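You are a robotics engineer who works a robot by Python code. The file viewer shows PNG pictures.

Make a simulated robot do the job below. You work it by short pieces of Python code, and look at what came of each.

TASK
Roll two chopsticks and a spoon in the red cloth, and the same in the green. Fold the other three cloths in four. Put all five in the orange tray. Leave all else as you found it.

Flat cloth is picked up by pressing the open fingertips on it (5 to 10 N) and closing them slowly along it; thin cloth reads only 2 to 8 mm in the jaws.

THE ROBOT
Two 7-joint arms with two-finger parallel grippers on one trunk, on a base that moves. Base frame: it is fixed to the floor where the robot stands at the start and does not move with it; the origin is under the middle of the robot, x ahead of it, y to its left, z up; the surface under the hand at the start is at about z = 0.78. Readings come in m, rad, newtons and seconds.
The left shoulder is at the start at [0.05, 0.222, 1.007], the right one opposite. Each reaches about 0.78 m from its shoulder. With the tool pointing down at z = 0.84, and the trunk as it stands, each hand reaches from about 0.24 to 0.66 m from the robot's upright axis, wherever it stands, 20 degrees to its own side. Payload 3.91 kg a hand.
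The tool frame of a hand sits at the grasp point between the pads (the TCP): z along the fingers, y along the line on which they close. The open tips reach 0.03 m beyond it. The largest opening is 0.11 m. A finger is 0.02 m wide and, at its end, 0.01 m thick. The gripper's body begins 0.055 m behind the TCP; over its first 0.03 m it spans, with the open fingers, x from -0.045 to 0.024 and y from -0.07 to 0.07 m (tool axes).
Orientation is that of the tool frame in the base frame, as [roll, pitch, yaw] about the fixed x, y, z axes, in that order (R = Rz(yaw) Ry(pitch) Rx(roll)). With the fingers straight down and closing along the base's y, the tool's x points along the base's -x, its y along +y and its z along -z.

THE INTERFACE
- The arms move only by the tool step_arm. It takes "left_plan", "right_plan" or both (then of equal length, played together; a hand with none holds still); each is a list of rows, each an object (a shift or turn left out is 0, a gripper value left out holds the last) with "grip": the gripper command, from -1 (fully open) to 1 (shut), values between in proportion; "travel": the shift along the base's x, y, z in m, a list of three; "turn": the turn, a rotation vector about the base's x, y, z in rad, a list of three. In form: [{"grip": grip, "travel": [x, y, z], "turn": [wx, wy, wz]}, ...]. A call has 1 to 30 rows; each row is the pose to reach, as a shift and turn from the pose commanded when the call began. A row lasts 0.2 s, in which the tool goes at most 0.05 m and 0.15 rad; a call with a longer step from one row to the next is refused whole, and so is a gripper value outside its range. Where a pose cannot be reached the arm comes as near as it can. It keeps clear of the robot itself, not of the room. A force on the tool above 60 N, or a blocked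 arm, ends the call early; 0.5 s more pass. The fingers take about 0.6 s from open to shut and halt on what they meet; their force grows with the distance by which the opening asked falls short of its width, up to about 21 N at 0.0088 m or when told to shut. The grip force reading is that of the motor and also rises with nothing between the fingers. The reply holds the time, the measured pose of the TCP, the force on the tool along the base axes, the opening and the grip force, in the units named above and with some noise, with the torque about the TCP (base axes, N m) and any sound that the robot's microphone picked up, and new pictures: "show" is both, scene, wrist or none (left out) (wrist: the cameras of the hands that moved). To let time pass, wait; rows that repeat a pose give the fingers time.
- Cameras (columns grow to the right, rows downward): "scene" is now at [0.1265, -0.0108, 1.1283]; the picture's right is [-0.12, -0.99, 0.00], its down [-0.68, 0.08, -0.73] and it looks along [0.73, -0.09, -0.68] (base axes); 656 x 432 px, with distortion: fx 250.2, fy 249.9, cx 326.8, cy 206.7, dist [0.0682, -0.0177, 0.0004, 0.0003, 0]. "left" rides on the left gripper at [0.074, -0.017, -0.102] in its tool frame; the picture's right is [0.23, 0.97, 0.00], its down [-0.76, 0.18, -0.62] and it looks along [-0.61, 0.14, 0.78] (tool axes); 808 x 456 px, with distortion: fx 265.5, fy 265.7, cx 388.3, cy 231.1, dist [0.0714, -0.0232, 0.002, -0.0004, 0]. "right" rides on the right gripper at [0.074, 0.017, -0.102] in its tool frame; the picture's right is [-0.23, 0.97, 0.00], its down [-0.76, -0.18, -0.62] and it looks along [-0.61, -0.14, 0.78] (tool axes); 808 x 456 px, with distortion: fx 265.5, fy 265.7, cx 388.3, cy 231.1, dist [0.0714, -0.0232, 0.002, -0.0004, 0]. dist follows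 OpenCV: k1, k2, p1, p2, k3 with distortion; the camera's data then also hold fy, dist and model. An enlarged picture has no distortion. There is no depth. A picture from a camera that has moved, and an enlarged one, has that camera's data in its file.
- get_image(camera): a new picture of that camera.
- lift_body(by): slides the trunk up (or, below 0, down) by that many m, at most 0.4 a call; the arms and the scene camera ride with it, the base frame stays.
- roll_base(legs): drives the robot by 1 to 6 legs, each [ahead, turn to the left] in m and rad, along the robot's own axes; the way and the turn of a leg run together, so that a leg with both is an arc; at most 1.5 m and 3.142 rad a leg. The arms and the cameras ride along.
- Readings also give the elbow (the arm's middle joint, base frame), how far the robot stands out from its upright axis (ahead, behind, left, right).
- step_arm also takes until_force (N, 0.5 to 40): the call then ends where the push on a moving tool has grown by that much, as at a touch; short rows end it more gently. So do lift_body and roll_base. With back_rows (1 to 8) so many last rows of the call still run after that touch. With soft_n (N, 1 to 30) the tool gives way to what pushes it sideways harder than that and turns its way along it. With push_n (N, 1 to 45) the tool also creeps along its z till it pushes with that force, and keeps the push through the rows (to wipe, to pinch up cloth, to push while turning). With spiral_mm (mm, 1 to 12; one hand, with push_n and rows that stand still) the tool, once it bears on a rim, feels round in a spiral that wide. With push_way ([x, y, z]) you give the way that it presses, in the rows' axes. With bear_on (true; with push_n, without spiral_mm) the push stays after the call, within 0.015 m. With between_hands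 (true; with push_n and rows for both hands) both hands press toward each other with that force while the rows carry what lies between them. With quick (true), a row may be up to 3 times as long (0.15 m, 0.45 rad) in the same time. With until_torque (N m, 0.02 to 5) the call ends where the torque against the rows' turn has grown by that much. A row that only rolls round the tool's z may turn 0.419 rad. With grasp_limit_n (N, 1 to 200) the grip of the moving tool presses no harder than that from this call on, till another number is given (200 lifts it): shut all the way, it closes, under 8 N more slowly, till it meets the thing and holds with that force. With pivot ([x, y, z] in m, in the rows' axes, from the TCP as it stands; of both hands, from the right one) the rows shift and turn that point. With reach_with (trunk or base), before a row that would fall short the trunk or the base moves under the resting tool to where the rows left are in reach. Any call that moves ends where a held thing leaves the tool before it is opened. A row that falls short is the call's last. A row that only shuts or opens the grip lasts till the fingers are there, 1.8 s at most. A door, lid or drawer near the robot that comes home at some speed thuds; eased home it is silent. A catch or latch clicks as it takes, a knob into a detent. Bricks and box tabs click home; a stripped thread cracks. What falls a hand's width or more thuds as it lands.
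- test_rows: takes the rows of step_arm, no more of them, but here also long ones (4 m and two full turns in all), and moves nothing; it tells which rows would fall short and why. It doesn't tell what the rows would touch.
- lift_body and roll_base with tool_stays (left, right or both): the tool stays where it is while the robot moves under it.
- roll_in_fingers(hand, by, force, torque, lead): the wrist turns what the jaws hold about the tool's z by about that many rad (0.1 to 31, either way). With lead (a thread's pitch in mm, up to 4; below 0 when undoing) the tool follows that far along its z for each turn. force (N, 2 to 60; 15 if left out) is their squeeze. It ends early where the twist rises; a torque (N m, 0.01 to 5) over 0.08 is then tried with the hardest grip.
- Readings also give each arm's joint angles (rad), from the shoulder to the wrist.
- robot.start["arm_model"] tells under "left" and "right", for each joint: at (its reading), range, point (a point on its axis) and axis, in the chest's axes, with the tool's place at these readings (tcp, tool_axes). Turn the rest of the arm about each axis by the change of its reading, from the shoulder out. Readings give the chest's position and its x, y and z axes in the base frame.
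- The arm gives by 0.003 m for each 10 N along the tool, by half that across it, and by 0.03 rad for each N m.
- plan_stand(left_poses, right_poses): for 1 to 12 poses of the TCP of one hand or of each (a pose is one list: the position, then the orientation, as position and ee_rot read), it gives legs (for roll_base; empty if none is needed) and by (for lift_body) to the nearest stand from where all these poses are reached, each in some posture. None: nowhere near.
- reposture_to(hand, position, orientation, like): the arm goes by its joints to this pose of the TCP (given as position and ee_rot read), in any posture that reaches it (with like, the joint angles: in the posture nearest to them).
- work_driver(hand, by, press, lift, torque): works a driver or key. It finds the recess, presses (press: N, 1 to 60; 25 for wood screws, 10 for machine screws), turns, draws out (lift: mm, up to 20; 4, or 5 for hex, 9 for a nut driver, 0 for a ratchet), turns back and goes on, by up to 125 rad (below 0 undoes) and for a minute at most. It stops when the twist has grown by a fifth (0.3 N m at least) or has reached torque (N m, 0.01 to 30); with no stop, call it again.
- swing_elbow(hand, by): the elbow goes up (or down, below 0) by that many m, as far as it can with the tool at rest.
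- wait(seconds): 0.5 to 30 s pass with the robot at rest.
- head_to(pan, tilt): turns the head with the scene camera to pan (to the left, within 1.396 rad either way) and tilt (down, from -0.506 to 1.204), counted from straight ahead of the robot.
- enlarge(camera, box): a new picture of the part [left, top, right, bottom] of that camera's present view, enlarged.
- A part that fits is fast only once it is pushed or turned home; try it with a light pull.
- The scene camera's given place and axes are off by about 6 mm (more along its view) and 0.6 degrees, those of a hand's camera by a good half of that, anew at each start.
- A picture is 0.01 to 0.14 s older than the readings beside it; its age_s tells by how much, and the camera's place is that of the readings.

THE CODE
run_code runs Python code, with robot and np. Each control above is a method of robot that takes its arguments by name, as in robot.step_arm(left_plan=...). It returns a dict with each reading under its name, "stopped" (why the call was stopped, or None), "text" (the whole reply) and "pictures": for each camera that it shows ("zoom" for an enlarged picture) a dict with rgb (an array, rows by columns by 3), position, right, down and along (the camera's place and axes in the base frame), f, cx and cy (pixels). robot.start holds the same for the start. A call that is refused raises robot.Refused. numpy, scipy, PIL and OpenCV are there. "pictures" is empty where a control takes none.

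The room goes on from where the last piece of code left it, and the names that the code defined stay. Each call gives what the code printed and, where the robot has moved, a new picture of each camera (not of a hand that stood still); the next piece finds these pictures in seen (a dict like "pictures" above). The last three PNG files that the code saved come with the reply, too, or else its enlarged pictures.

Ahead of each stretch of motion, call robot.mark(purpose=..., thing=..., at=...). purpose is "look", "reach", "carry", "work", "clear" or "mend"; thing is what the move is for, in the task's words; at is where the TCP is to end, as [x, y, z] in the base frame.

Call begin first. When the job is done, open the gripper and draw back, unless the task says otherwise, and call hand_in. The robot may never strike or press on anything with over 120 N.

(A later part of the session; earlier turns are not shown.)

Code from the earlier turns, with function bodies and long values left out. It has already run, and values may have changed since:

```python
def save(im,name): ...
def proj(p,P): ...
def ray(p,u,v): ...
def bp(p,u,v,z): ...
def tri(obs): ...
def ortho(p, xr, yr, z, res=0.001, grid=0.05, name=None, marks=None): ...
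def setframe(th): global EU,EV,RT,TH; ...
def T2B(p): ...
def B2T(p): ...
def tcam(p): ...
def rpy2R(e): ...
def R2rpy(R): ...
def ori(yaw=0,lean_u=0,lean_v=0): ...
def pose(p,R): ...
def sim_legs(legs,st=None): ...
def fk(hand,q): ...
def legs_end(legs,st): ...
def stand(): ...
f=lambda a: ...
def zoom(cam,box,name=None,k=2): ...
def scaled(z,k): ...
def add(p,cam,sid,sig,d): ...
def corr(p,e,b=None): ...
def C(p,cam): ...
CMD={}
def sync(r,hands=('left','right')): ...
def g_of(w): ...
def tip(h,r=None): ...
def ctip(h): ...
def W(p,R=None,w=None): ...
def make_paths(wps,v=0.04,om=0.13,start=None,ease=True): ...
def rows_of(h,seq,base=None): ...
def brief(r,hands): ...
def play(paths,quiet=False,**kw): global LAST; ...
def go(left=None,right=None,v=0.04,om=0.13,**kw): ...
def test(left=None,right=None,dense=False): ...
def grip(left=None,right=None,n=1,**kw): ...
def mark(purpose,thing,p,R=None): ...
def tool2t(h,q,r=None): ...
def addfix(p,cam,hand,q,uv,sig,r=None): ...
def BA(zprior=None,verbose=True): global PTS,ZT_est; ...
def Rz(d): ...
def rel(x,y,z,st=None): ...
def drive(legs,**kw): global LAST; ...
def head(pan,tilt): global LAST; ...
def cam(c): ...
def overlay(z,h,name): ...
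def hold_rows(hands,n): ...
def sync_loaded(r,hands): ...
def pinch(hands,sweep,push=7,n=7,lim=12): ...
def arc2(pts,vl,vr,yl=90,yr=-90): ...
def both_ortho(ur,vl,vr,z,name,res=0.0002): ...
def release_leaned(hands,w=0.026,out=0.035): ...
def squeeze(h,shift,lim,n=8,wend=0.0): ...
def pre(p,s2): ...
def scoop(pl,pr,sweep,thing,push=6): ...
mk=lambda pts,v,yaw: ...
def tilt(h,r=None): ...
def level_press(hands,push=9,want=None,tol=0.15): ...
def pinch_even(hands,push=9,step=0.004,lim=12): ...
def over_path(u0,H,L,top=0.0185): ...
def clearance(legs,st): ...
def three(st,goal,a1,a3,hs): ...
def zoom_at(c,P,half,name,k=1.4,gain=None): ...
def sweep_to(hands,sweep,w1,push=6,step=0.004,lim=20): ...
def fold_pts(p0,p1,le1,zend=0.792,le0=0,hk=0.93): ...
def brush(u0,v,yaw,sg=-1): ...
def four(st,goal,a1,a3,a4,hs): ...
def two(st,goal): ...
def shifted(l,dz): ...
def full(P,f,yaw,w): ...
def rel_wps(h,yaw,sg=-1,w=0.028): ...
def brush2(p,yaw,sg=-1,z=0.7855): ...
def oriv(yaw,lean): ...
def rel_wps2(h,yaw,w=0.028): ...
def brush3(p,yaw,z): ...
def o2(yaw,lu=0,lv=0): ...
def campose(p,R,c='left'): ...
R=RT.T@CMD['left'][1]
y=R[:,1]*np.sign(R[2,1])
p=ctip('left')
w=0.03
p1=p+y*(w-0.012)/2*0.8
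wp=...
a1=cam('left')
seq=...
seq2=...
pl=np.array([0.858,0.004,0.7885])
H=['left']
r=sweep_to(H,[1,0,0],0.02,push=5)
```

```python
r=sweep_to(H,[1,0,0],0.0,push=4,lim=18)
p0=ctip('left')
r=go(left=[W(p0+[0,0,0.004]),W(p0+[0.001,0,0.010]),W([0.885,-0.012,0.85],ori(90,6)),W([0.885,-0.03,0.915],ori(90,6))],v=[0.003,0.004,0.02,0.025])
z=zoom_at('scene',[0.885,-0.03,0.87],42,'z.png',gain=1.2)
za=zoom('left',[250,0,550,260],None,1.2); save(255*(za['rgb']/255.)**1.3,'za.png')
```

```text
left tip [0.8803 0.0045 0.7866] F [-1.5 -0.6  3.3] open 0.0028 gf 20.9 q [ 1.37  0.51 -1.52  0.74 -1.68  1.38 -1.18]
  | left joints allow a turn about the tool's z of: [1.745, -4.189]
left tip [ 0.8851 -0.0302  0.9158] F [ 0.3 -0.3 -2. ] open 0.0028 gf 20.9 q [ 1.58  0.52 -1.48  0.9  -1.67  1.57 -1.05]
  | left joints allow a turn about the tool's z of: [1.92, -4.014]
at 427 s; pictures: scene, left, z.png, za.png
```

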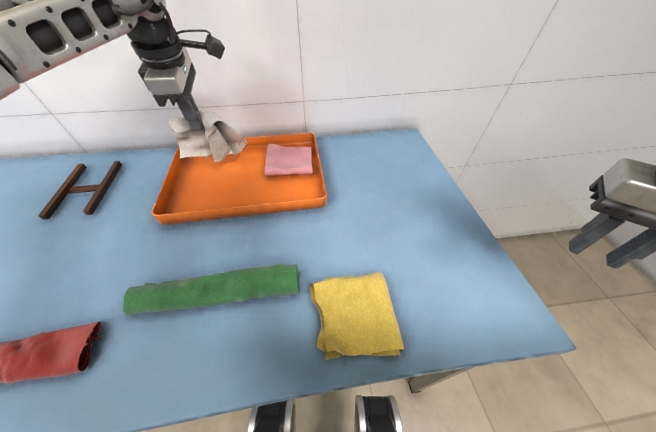

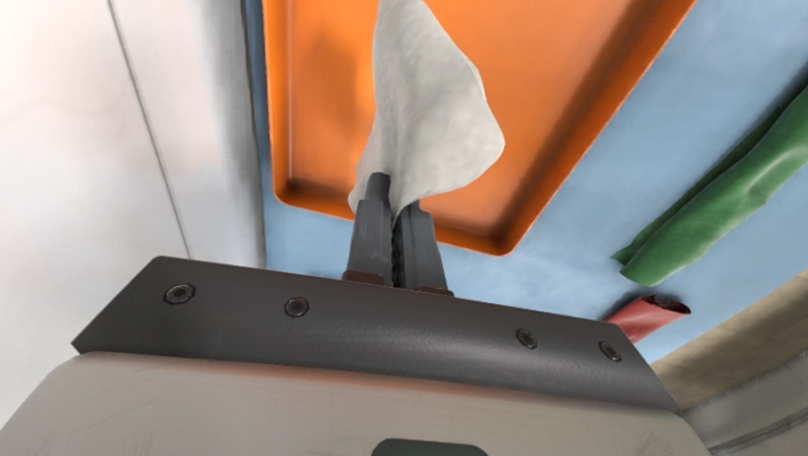

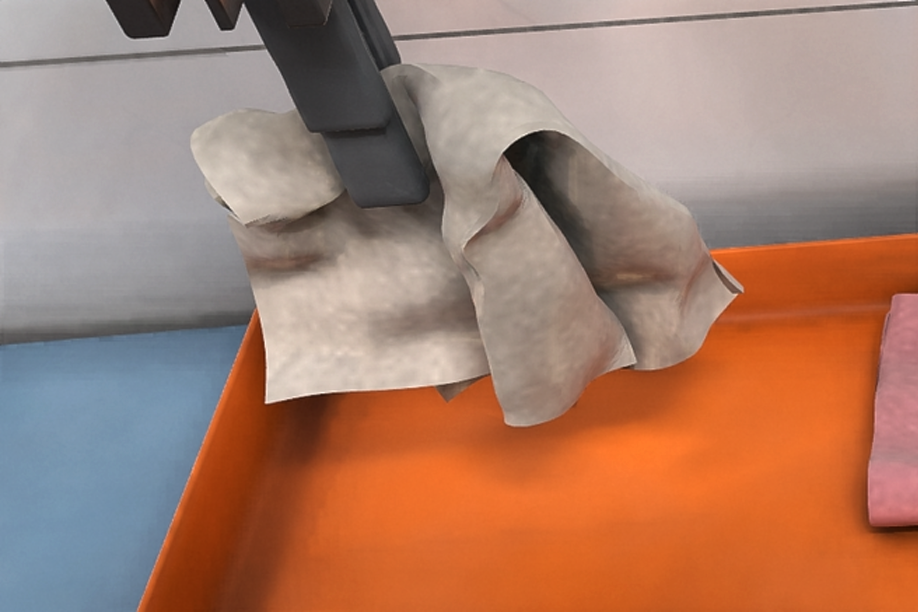

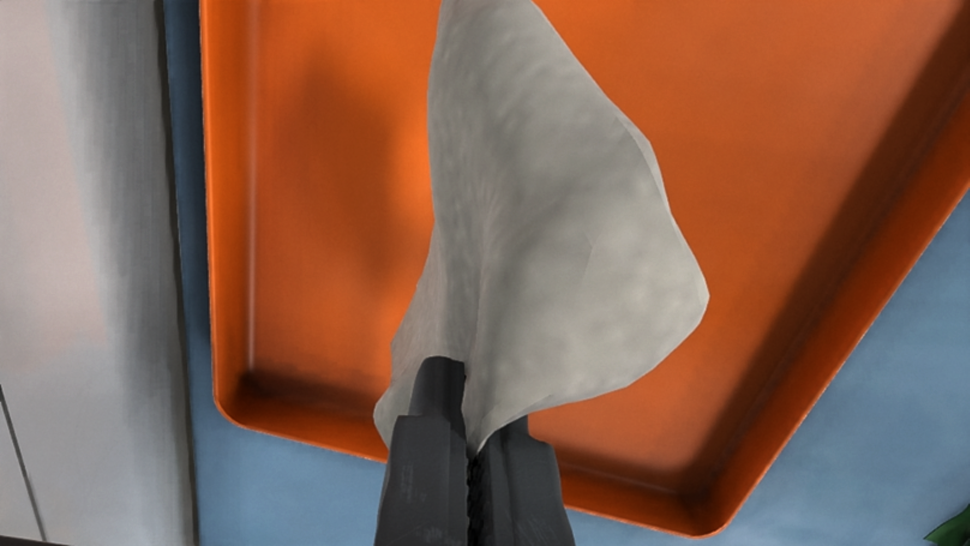

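```python
mark('mend','white cloth',[0.81,-0.04,0.797],ori(270,33))
w1=[W([0.88,-0.04,0.93],ori(135,8)),W([0.89,-0.04,0.93],ori(190,14))]
if test(left=w1):
    r=go(left=w1,v=0.035,quiet=True)
    w2=[W([0.92,-0.04,0.925],ori(240,23)),W([0.948,-0.04,0.91],ori(270,30))]
    w3=[W([0.945,-0.04,0.88],ori(270,31)),W([0.915,-0.04,0.85],ori(270,33)),W([0.875,-0.04,0.82],ori(270,33)),W([0.84,-0.04,0.803],ori(270,33)),W([0.81,-0.04,0.798],ori(270,33))]
    if test(left=w2+w3):
        r=go(left=w2,v=0.035)
        z=zoom_at('scene',[0.95,-0.04,0.86],42,'z.png',gain=1.2)
        za=zoom('left',[250,0,550,260],None,1.2); save(255*(za['rgb']/255.)**1.3,'za.png')
```

```text
every row is in reach
every row is in reach
left tip [ 0.948  -0.0402  0.9097] F [-0.6 -0.6  0.5] open 0.0028 gf 21.2 q [ 1.44  0.59 -1.33  1.1  -2.07  1.25  2.24]
  | left joints allow a turn about the tool's z of: [5.236, -0.873]
at 434 s; pictures: scene, left, z.png, za.png
```

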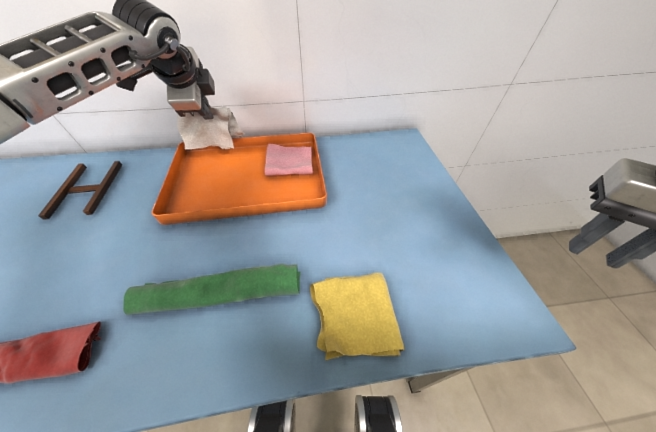

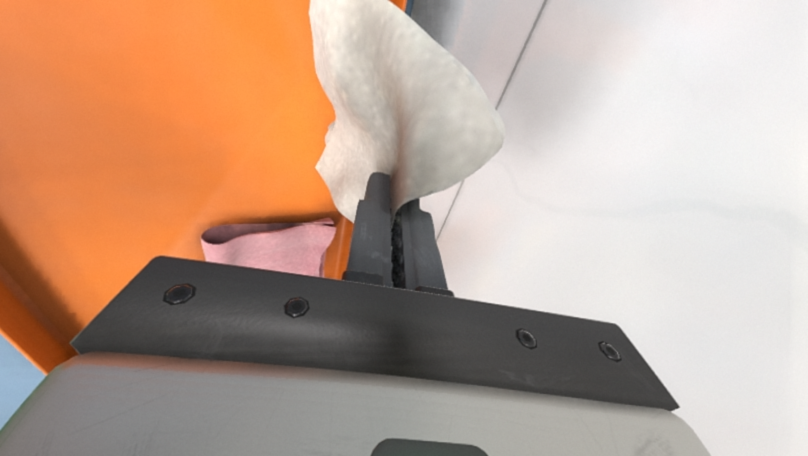

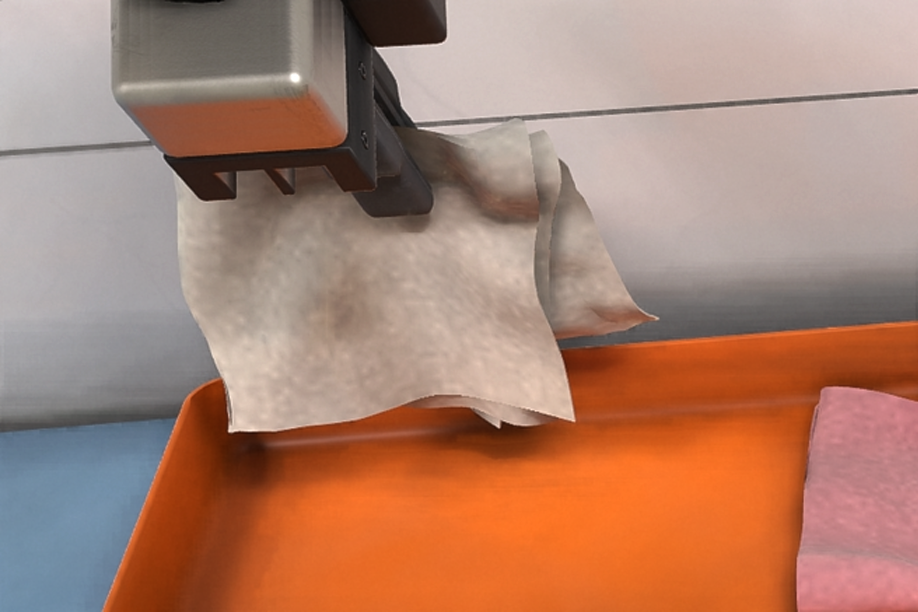

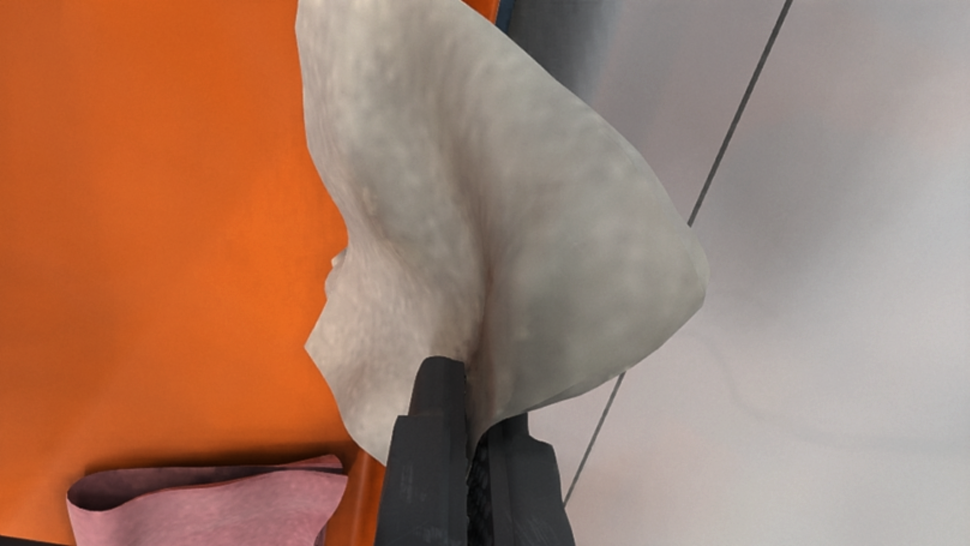

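```python
v0=-0.055
w3=[W([0.936,v0,0.882],ori(270,31)),W([0.908,v0,0.85],ori(270,33)),W([0.870,v0,0.82],ori(270,33)),W([0.835,v0,0.803],ori(270,33)),W([0.803,v0,0.798],ori(270,33))]
if test(left=w3):
    r=go(left=w3,v=[0.02,0.02,0.02,0.018,0.015])
    z=zoom_at('scene',[0.86,-0.05,0.79],42,'z.png',gain=1.2)
    za=zoom('left',[250,0,650,290],None,1.2); save(255*(za['rgb']/255.)**1.3,'za.png')
```

```text
every row is in reach
left tip [ 0.8036 -0.0543  0.7979] F [ 1.2 -0.5  1. ] open 0.0028 gf 20.8 q [ 1.18  0.88 -1.47  1.83 -2.41  1.21  2.82]
  | left joints allow a turn about the tool's z of: [6.283, -0.698]
at 437 s; pictures: scene, left, z.png, za.png
```

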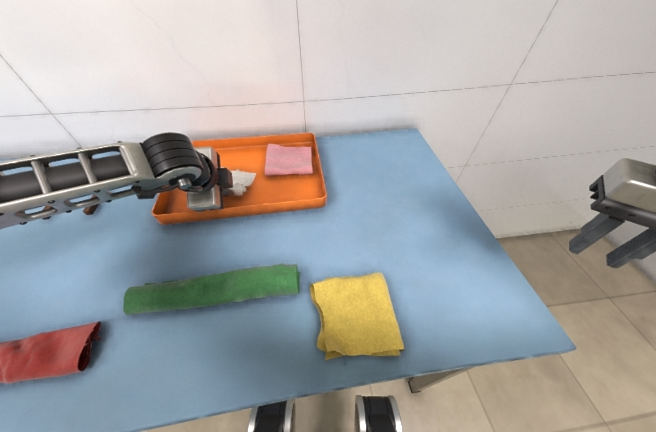

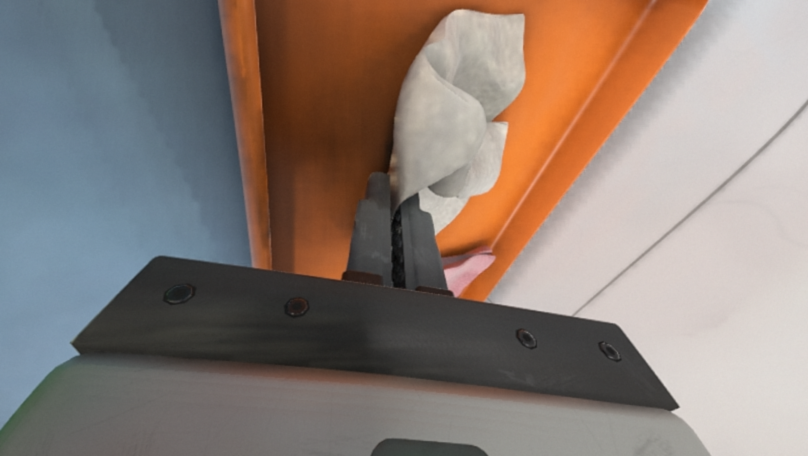

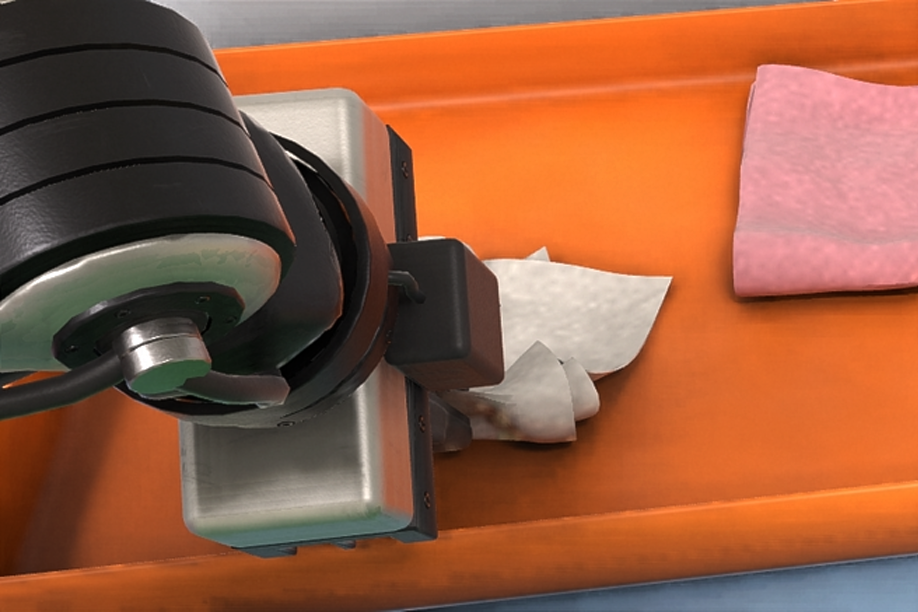

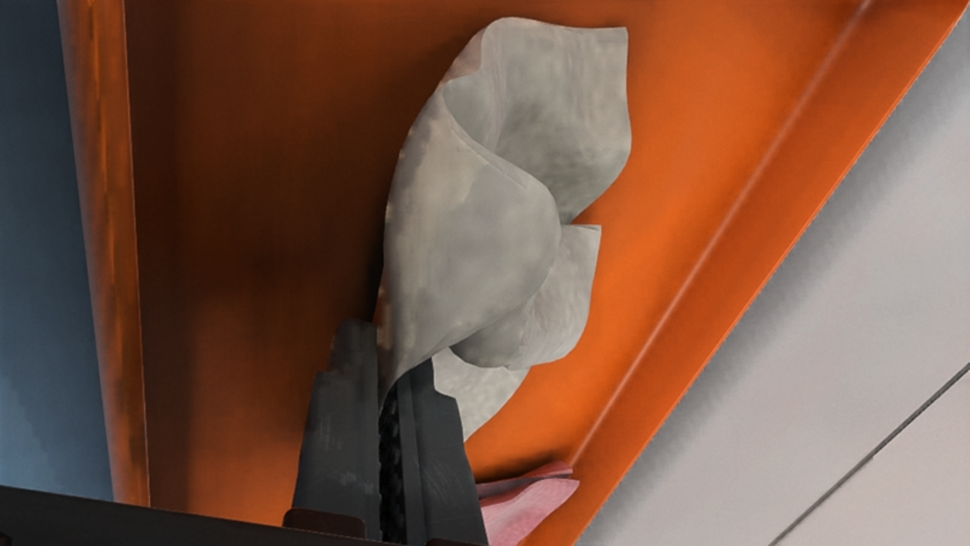

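```python
R=RT.T@CMD['left'][1]; y=R[:,1]*np.sign(R[2,1]); p=ctip('left'); w=0.022
p1=p+y*(w-0.003)/2*0.8
wp=[W(p1,None,w),W(p1+[-0.022,0,0.018],ori(270,27)),W([0.80,0.02,0.875],ori(235,12)),W([0.83,0.06,0.885],ori(200,5))]
if test(left=wp):
    r=go(left=wp,v=[0.01,0.018,0.035,0.04])
    z=zoom_at('scene',[0.84,-0.05,0.79],30,'z.png',gain=1.2)
    za=zoom_at('left',[0.84,-0.05,0.79],90,'za.png',gain=1.3)
```

```text
every row is in reach
left tip [0.8303 0.0598 0.8855] F [-2.3  1.3  0. ] open 0.0218 gf 0.0 q [ 1.49  0.88 -1.44  1.27 -1.69  1.55  0.88]
  | left joints allow a turn about the tool's z of: [3.84, -2.094]
at 440 s; pictures: scene, left, z.png, za.png
```

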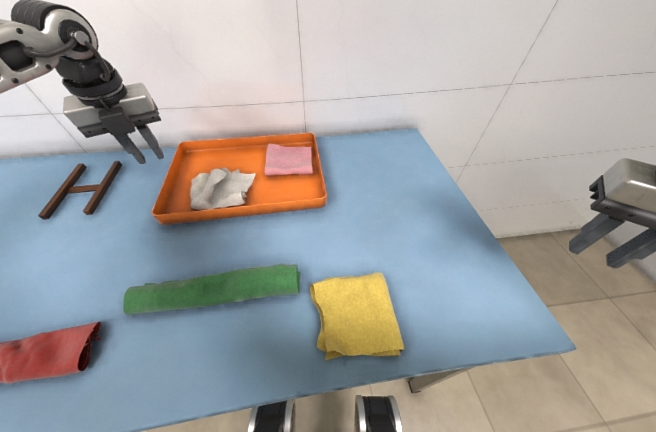

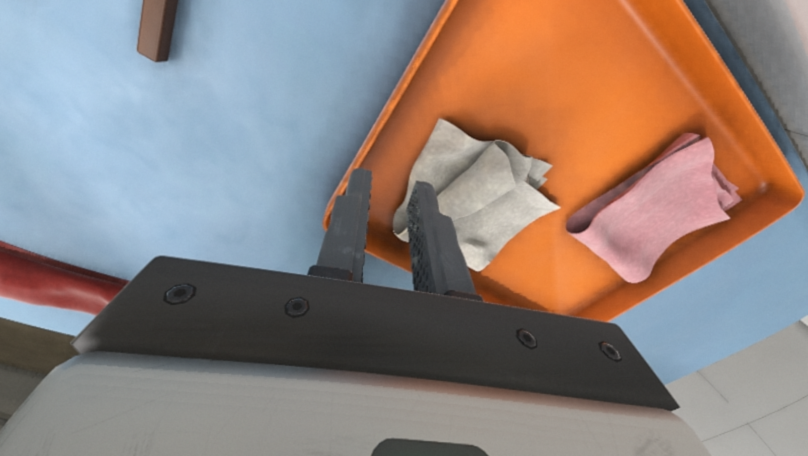

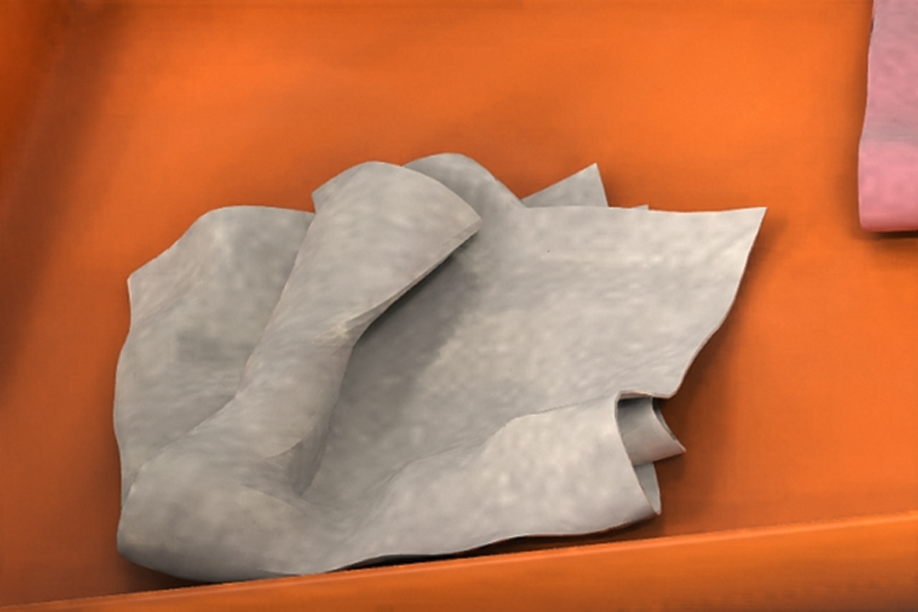

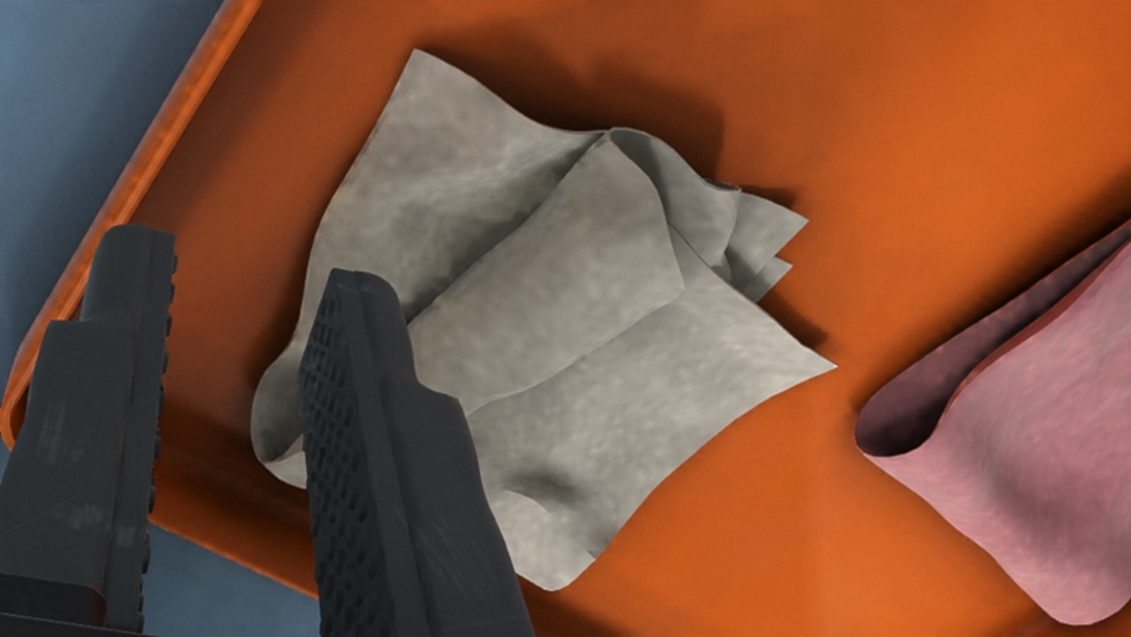

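```python
zs=C(z,'scene'); zl=C(za,'left')
for nm,(a_,b_) in {'lapel tip':((481,222),(683,289)),'lapel fold':((312,195),(609,137)),'bot farleft':((128,276),(415,48)),'top corner':((766,207),(836,367)),'c2':((596,163),(807,220)),'c3':((648,206),(791,265)),'hump':((445,153),(737,188)),'lapel mid':((352,345),(470,412)),'spineL':((122,545),(255,440)),'pleat':((618,395),(555,590))}.items():
    print(nm,[np.round(x,4) for x in tri([(zs,*a_),(zl,*b_)])])
im=ortho(cam('scene'),(0.75,0.95),(-0.16,0.06),0.795,0.0003,0.02,'o.png')
im=ortho(cam('left'),(0.75,0.95),(-0.16,0.06),0.795,0.0003,0.02,'o2.png')
```

```text
lapel tip [array([ 0.8607, -0.057 ,  0.8008]), array([0.0013, 0.0013])]
lapel fold [array([ 0.8779, -0.0143,  0.7991]), array([0.0007, 0.0007])]
bot farleft [array([0.8682, 0.0319, 0.7868]), array([0.0002, 0.0002])]
top corner [array([ 0.8674, -0.1216,  0.7906]), array([0.0003, 0.0003])]
c2 [array([ 0.8909, -0.0785,  0.7902]), array([0.0002, 0.0002])]
c3 [array([ 0.8805, -0.0905,  0.7836]), array([0.0004, 0.0004])]
hump [array([ 0.8856, -0.0464,  0.8029]), array([0.0013, 0.0013])]
lapel mid [array([ 0.8088, -0.0338,  0.8088]), array([0.0026, 0.0026])]
spineL [array([0.7655, 0.0085, 0.7995]), array([0.0006, 0.0006])]
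pleat [array([ 0.7771, -0.0951,  0.814 ]), array([0.0039, 0.0039])]
at 440 s; pictures: o.png, o2.png
```

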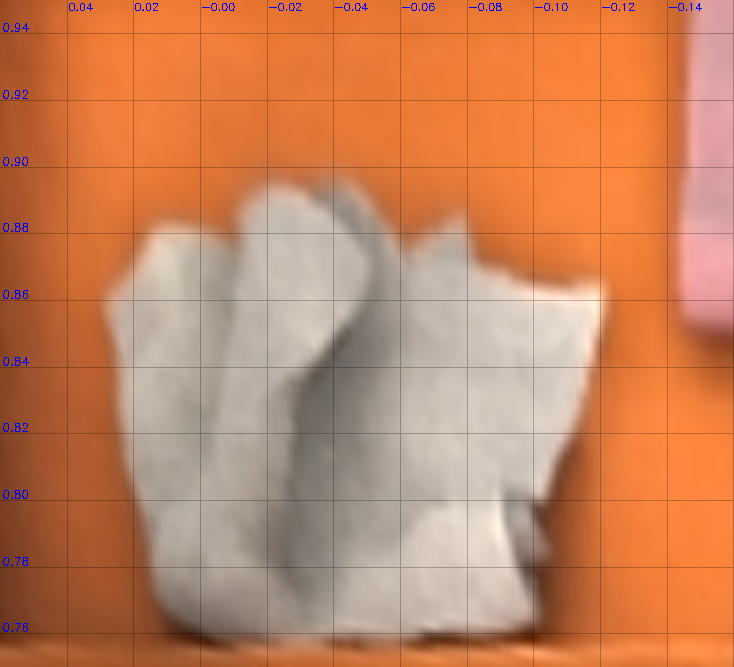

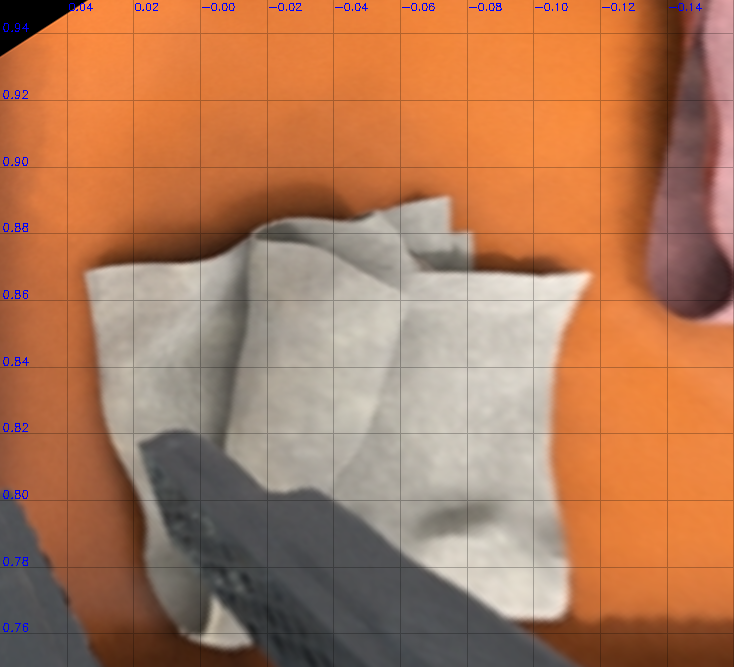

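```python
Rm=ori(180,0,4)
pl=np.array([0.844,-0.073,0.789])
wp=[W([0.842,-0.05,0.85],ori(183,1,4),0.004),W(pl+[0,0,0.028],Rm,0.0),W(pl+[0,0,0.008]),W(pl)]
mark('mend','white cloth',pl+[0,0.05,0],Rm)
if test(left=wp):
    r=go(left=wp,v=[0.04,0.025,0.014,0.007],quiet=True)
    H=['left']; r=play(hold_rows(H,4),push_n=4); sync_loaded(r,H)
    R=CMD['left'][1]; yv=R[:,1]*np.sign((RT.T@R)[1,1]); c0=CMD['left'][0].copy()
    ws=list(np.linspace(0.0,0.06,9)[1:])
    r=play({'left':[(c0+yv*w/2,R,g_of(w)) for w in ws+[ws[-1]]]})
    z=zoom_at('scene',[0.84,-0.04,0.79],30,'z.png',gain=1.2)
    za=zoom_at('left',[0.84,-0.03,0.79],130,'za.png',gain=1.3)
```

```text
every row is in reach
left tip [ 0.8441 -0.0732  0.7876] F [-1.4 -0.   3.7] open 0.0 gf 13.0 q [ 1.36  0.43 -1.52  0.93 -1.76  1.47  0.67]
  | left joints allow a turn about the tool's z of: [3.665, -2.269]
left tip [ 0.8444 -0.0433  0.7894] F [ 1.1 -3.1  4.7] open 0.0596 gf 0.1 q [ 1.36  0.5  -1.51  0.97 -1.75  1.47  0.62]
  | left joints allow a turn about the tool's z of: [3.491, -2.443]
at 445 s; pictures: scene, left, z.png, za.png
```

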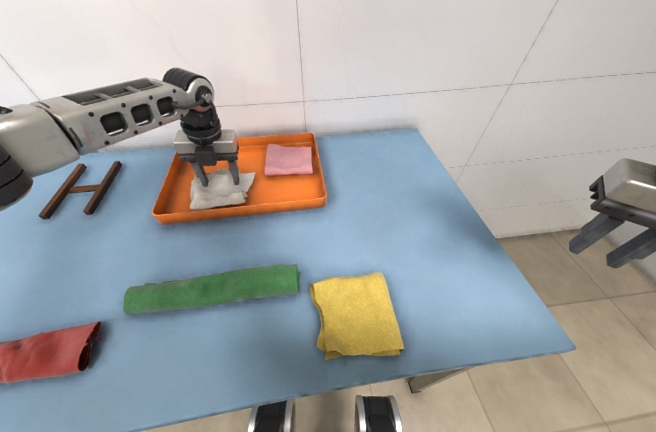

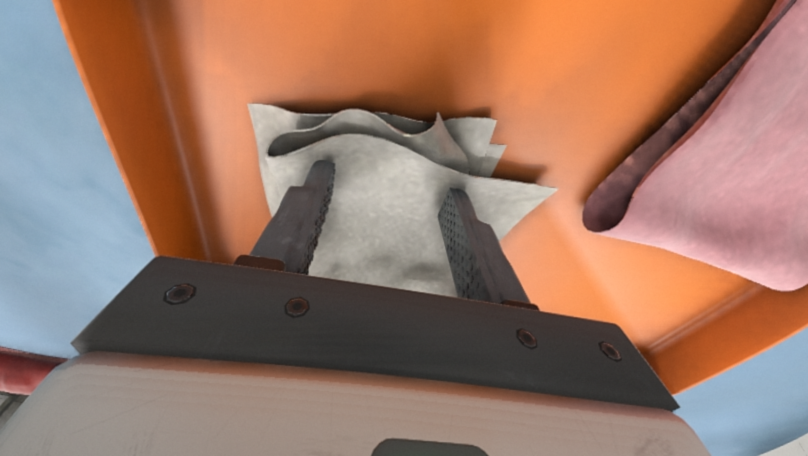

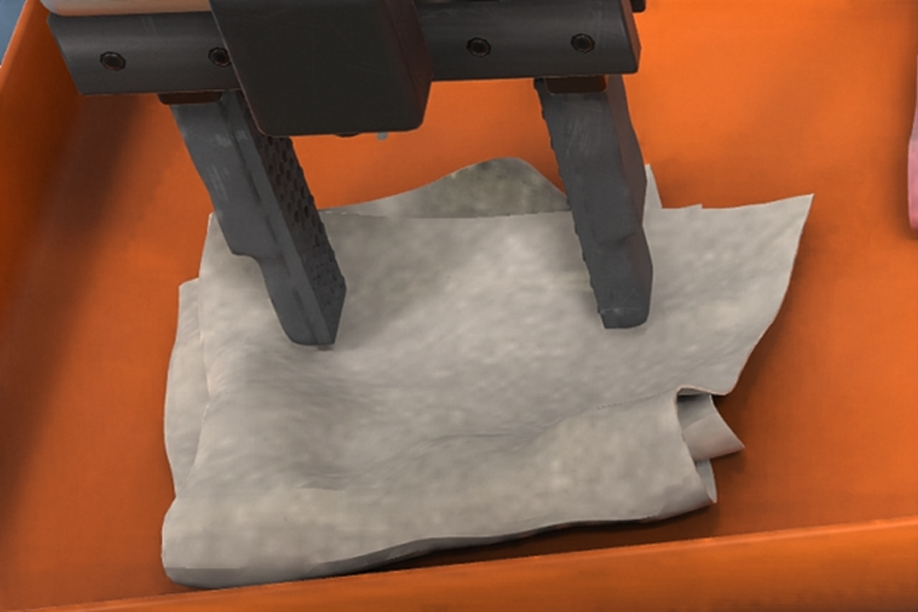

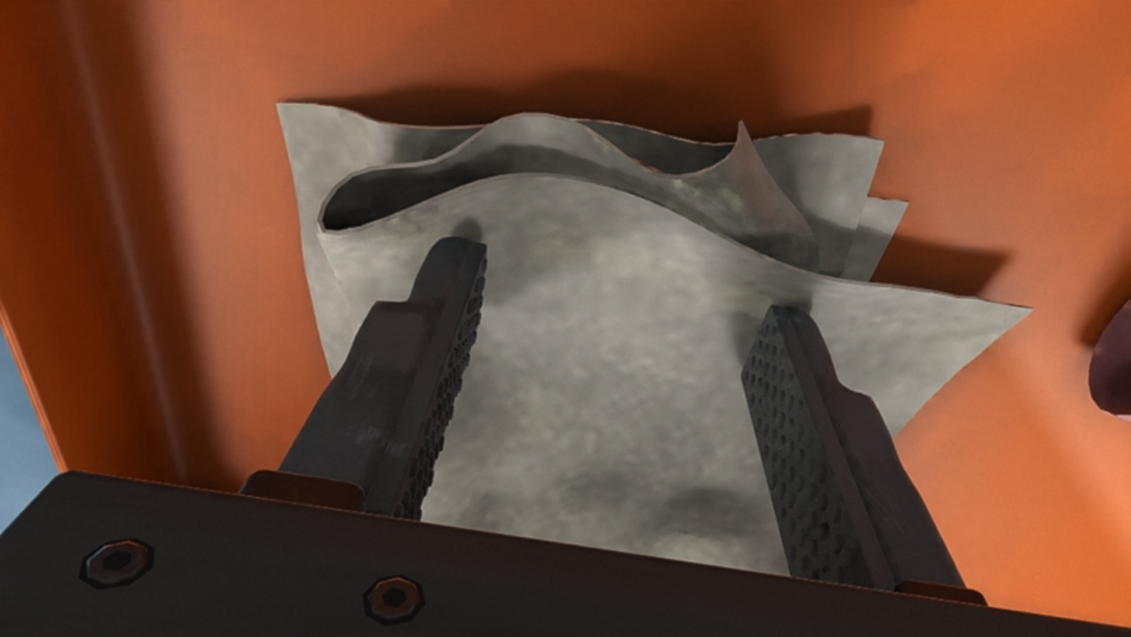

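```python
ws=list(np.linspace(0.06,0.095,6)[1:])
r=play({'left':[(c0+yv*w/2,R,g_of(w)) for w in ws+[ws[-1]]]},quiet=True)
p=ctip('left')
r=go(left=[W(p+[0,0,0.02]),W([0.86,-0.02,0.85],ori(170,5,0),0.05)],v=[0.015,0.03])
z=zoom_at('scene',[0.83,-0.04,0.79],30,'z.png',gain=1.2)
za=zoom_at('left',[0.83,-0.04,0.79],110,'za.png',gain=1.3)
```

```text
left tip [ 0.8597 -0.0196  0.8494] F [-0.7 -0.4  0.2] open 0.0577 gf 0.1 q [ 1.45  0.62 -1.47  1.07 -1.72  1.48  0.42]
  | left joints allow a turn about the tool's z of: [3.316, -2.618]
at 448 s; pictures: scene, left, z.png, za.png
```

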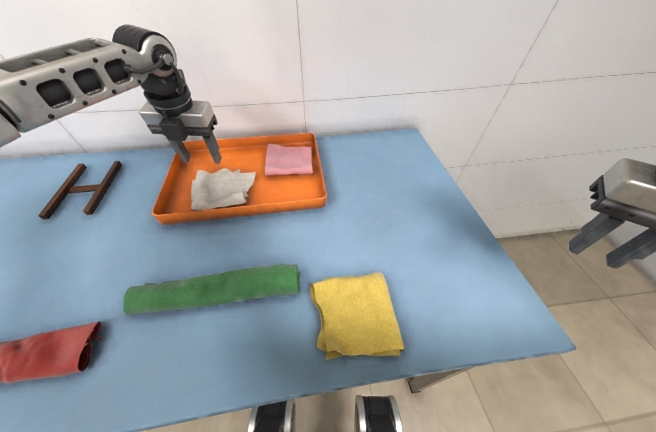

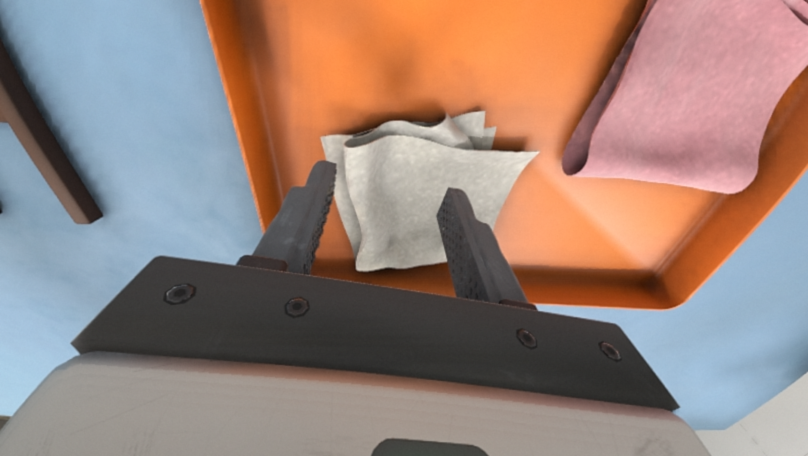

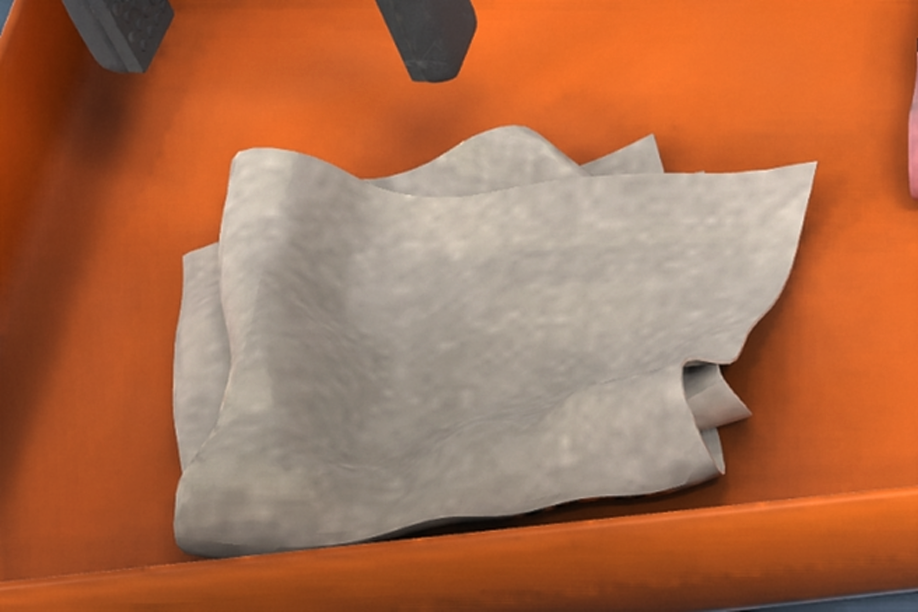

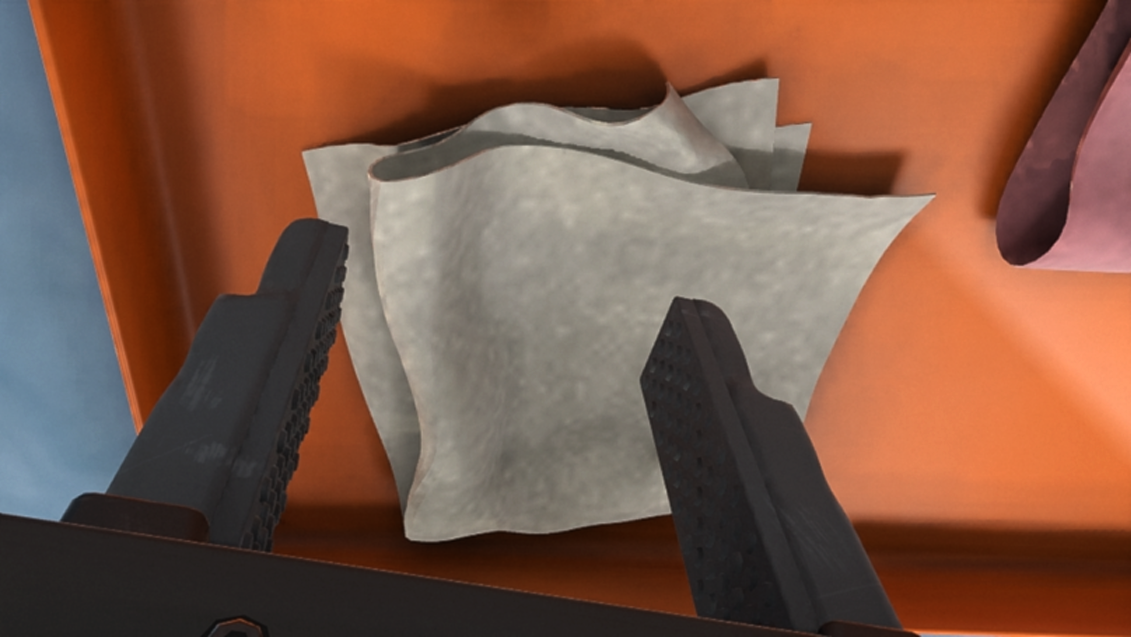

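```python
Rm=ori(180,1,0)
pl=np.array([0.851,-0.102,0.7862])
wp=[W([0.853,-0.095,0.825],Rm,0.0),W(pl+[0,0,0.008]),W(pl)]
mark('mend','white cloth',pl+[0.026,0.022,0],Rm)
r=go(left=wp,v=[0.03,0.016,0.007],quiet=True)
r=play(hold_rows(H,3),push_n=3); sync_loaded(r,H)
p=ctip('left')
r=go(left=[W(p+[0.026,0.021,0.0008])],v=0.007)
z=zoom_at('scene',[0.83,-0.04,0.79],30,'z.png',gain=1.2)
za=zoom_at('left',[0.84,-0.05,0.79],150,'za.png',gain=1.3)
```

```text
left tip [ 0.8512 -0.1017  0.7864] F [0.7 0.5 3.3] open 0.0 gf 5.4 q [ 1.36  0.37 -1.49  0.86 -1.74  1.44  0.64]
  | left joints allow a turn about the tool's z of: [3.665, -2.269]
left tip [ 0.8766 -0.0808  0.7869] F [-1.3 -0.8  0.9] open 0.0 gf 5.2 q [ 1.37  0.3  -1.48  0.62 -1.72  1.42  0.47]
  | left joints allow a turn about the tool's z of: [3.491, -2.443]
at 452 s; pictures: scene, left, z.png, za.png
```

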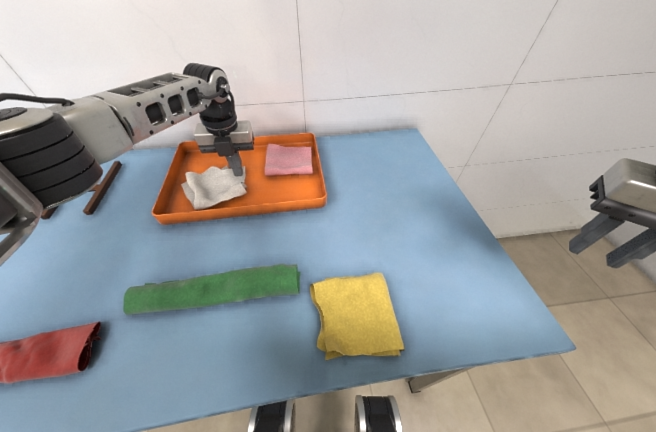

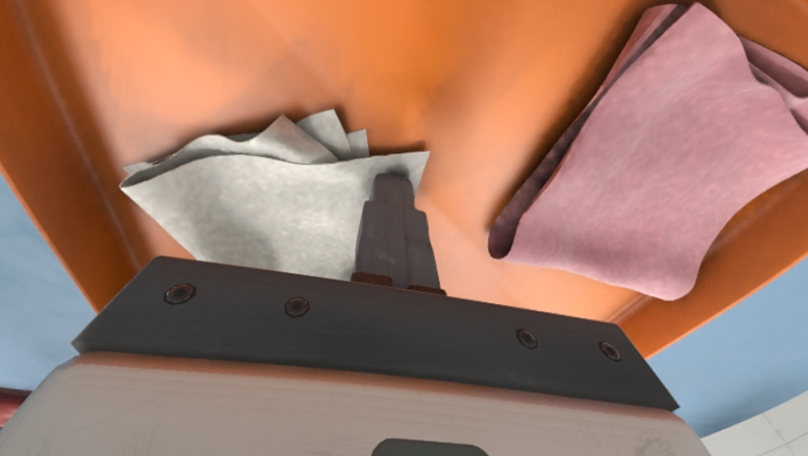

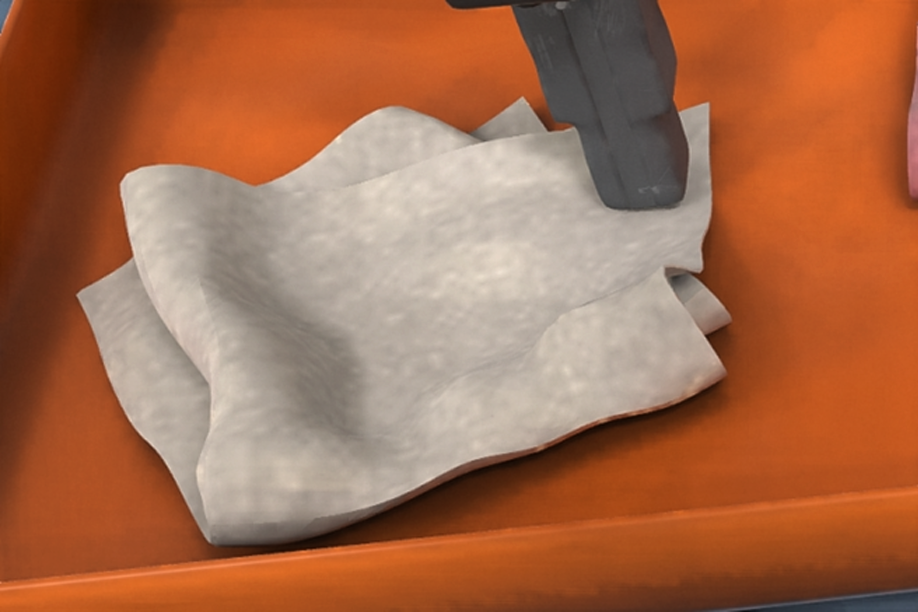

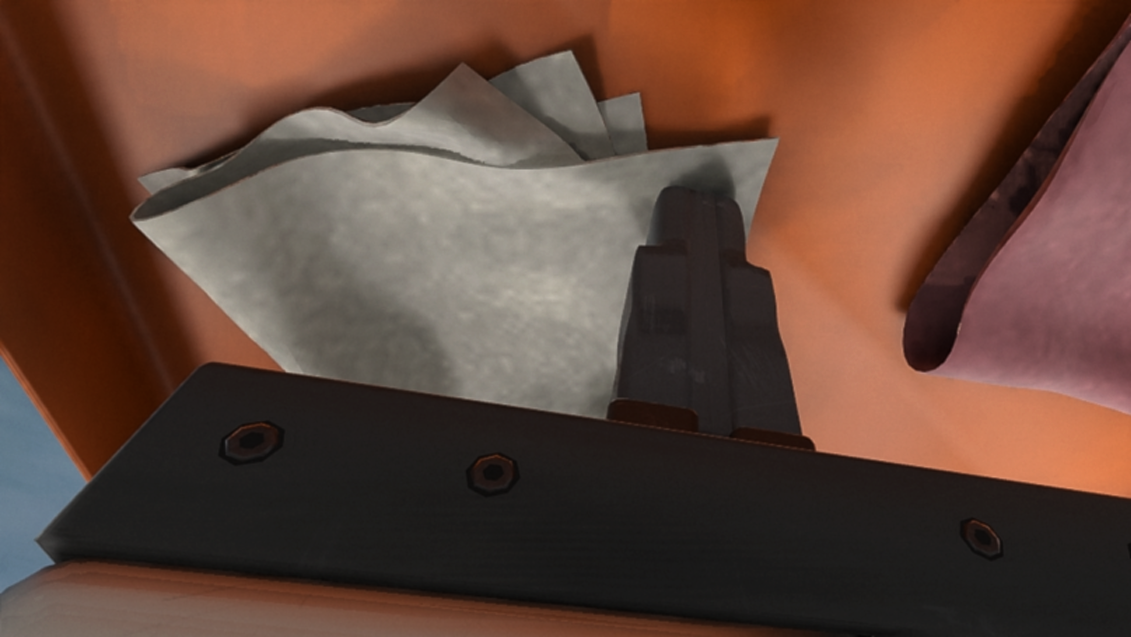

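```python
p=ctip('left')
r=go(left=[W(p+[0,0,0.015]),W([0.868,-0.02,0.85],ori(190,3,0),0.0)],v=[0.015,0.03])
z=zoom_at('scene',[0.83,-0.03,0.79],30,'z.png',gain=1.2)
za=zoom_at('left',[0.84,-0.03,0.79],100,'za.png',gain=1.3)
```

```text
left tip [ 0.8676 -0.0199  0.8508] F [ 0.  -1.1  0.2] open 0.0 gf 5.5 q [ 1.45  0.57 -1.45  0.96 -1.71  1.51  0.71]
  | left joints allow a turn about the tool's z of: [3.665, -2.269]
at 453 s; pictures: scene, left, z.png, za.png
```

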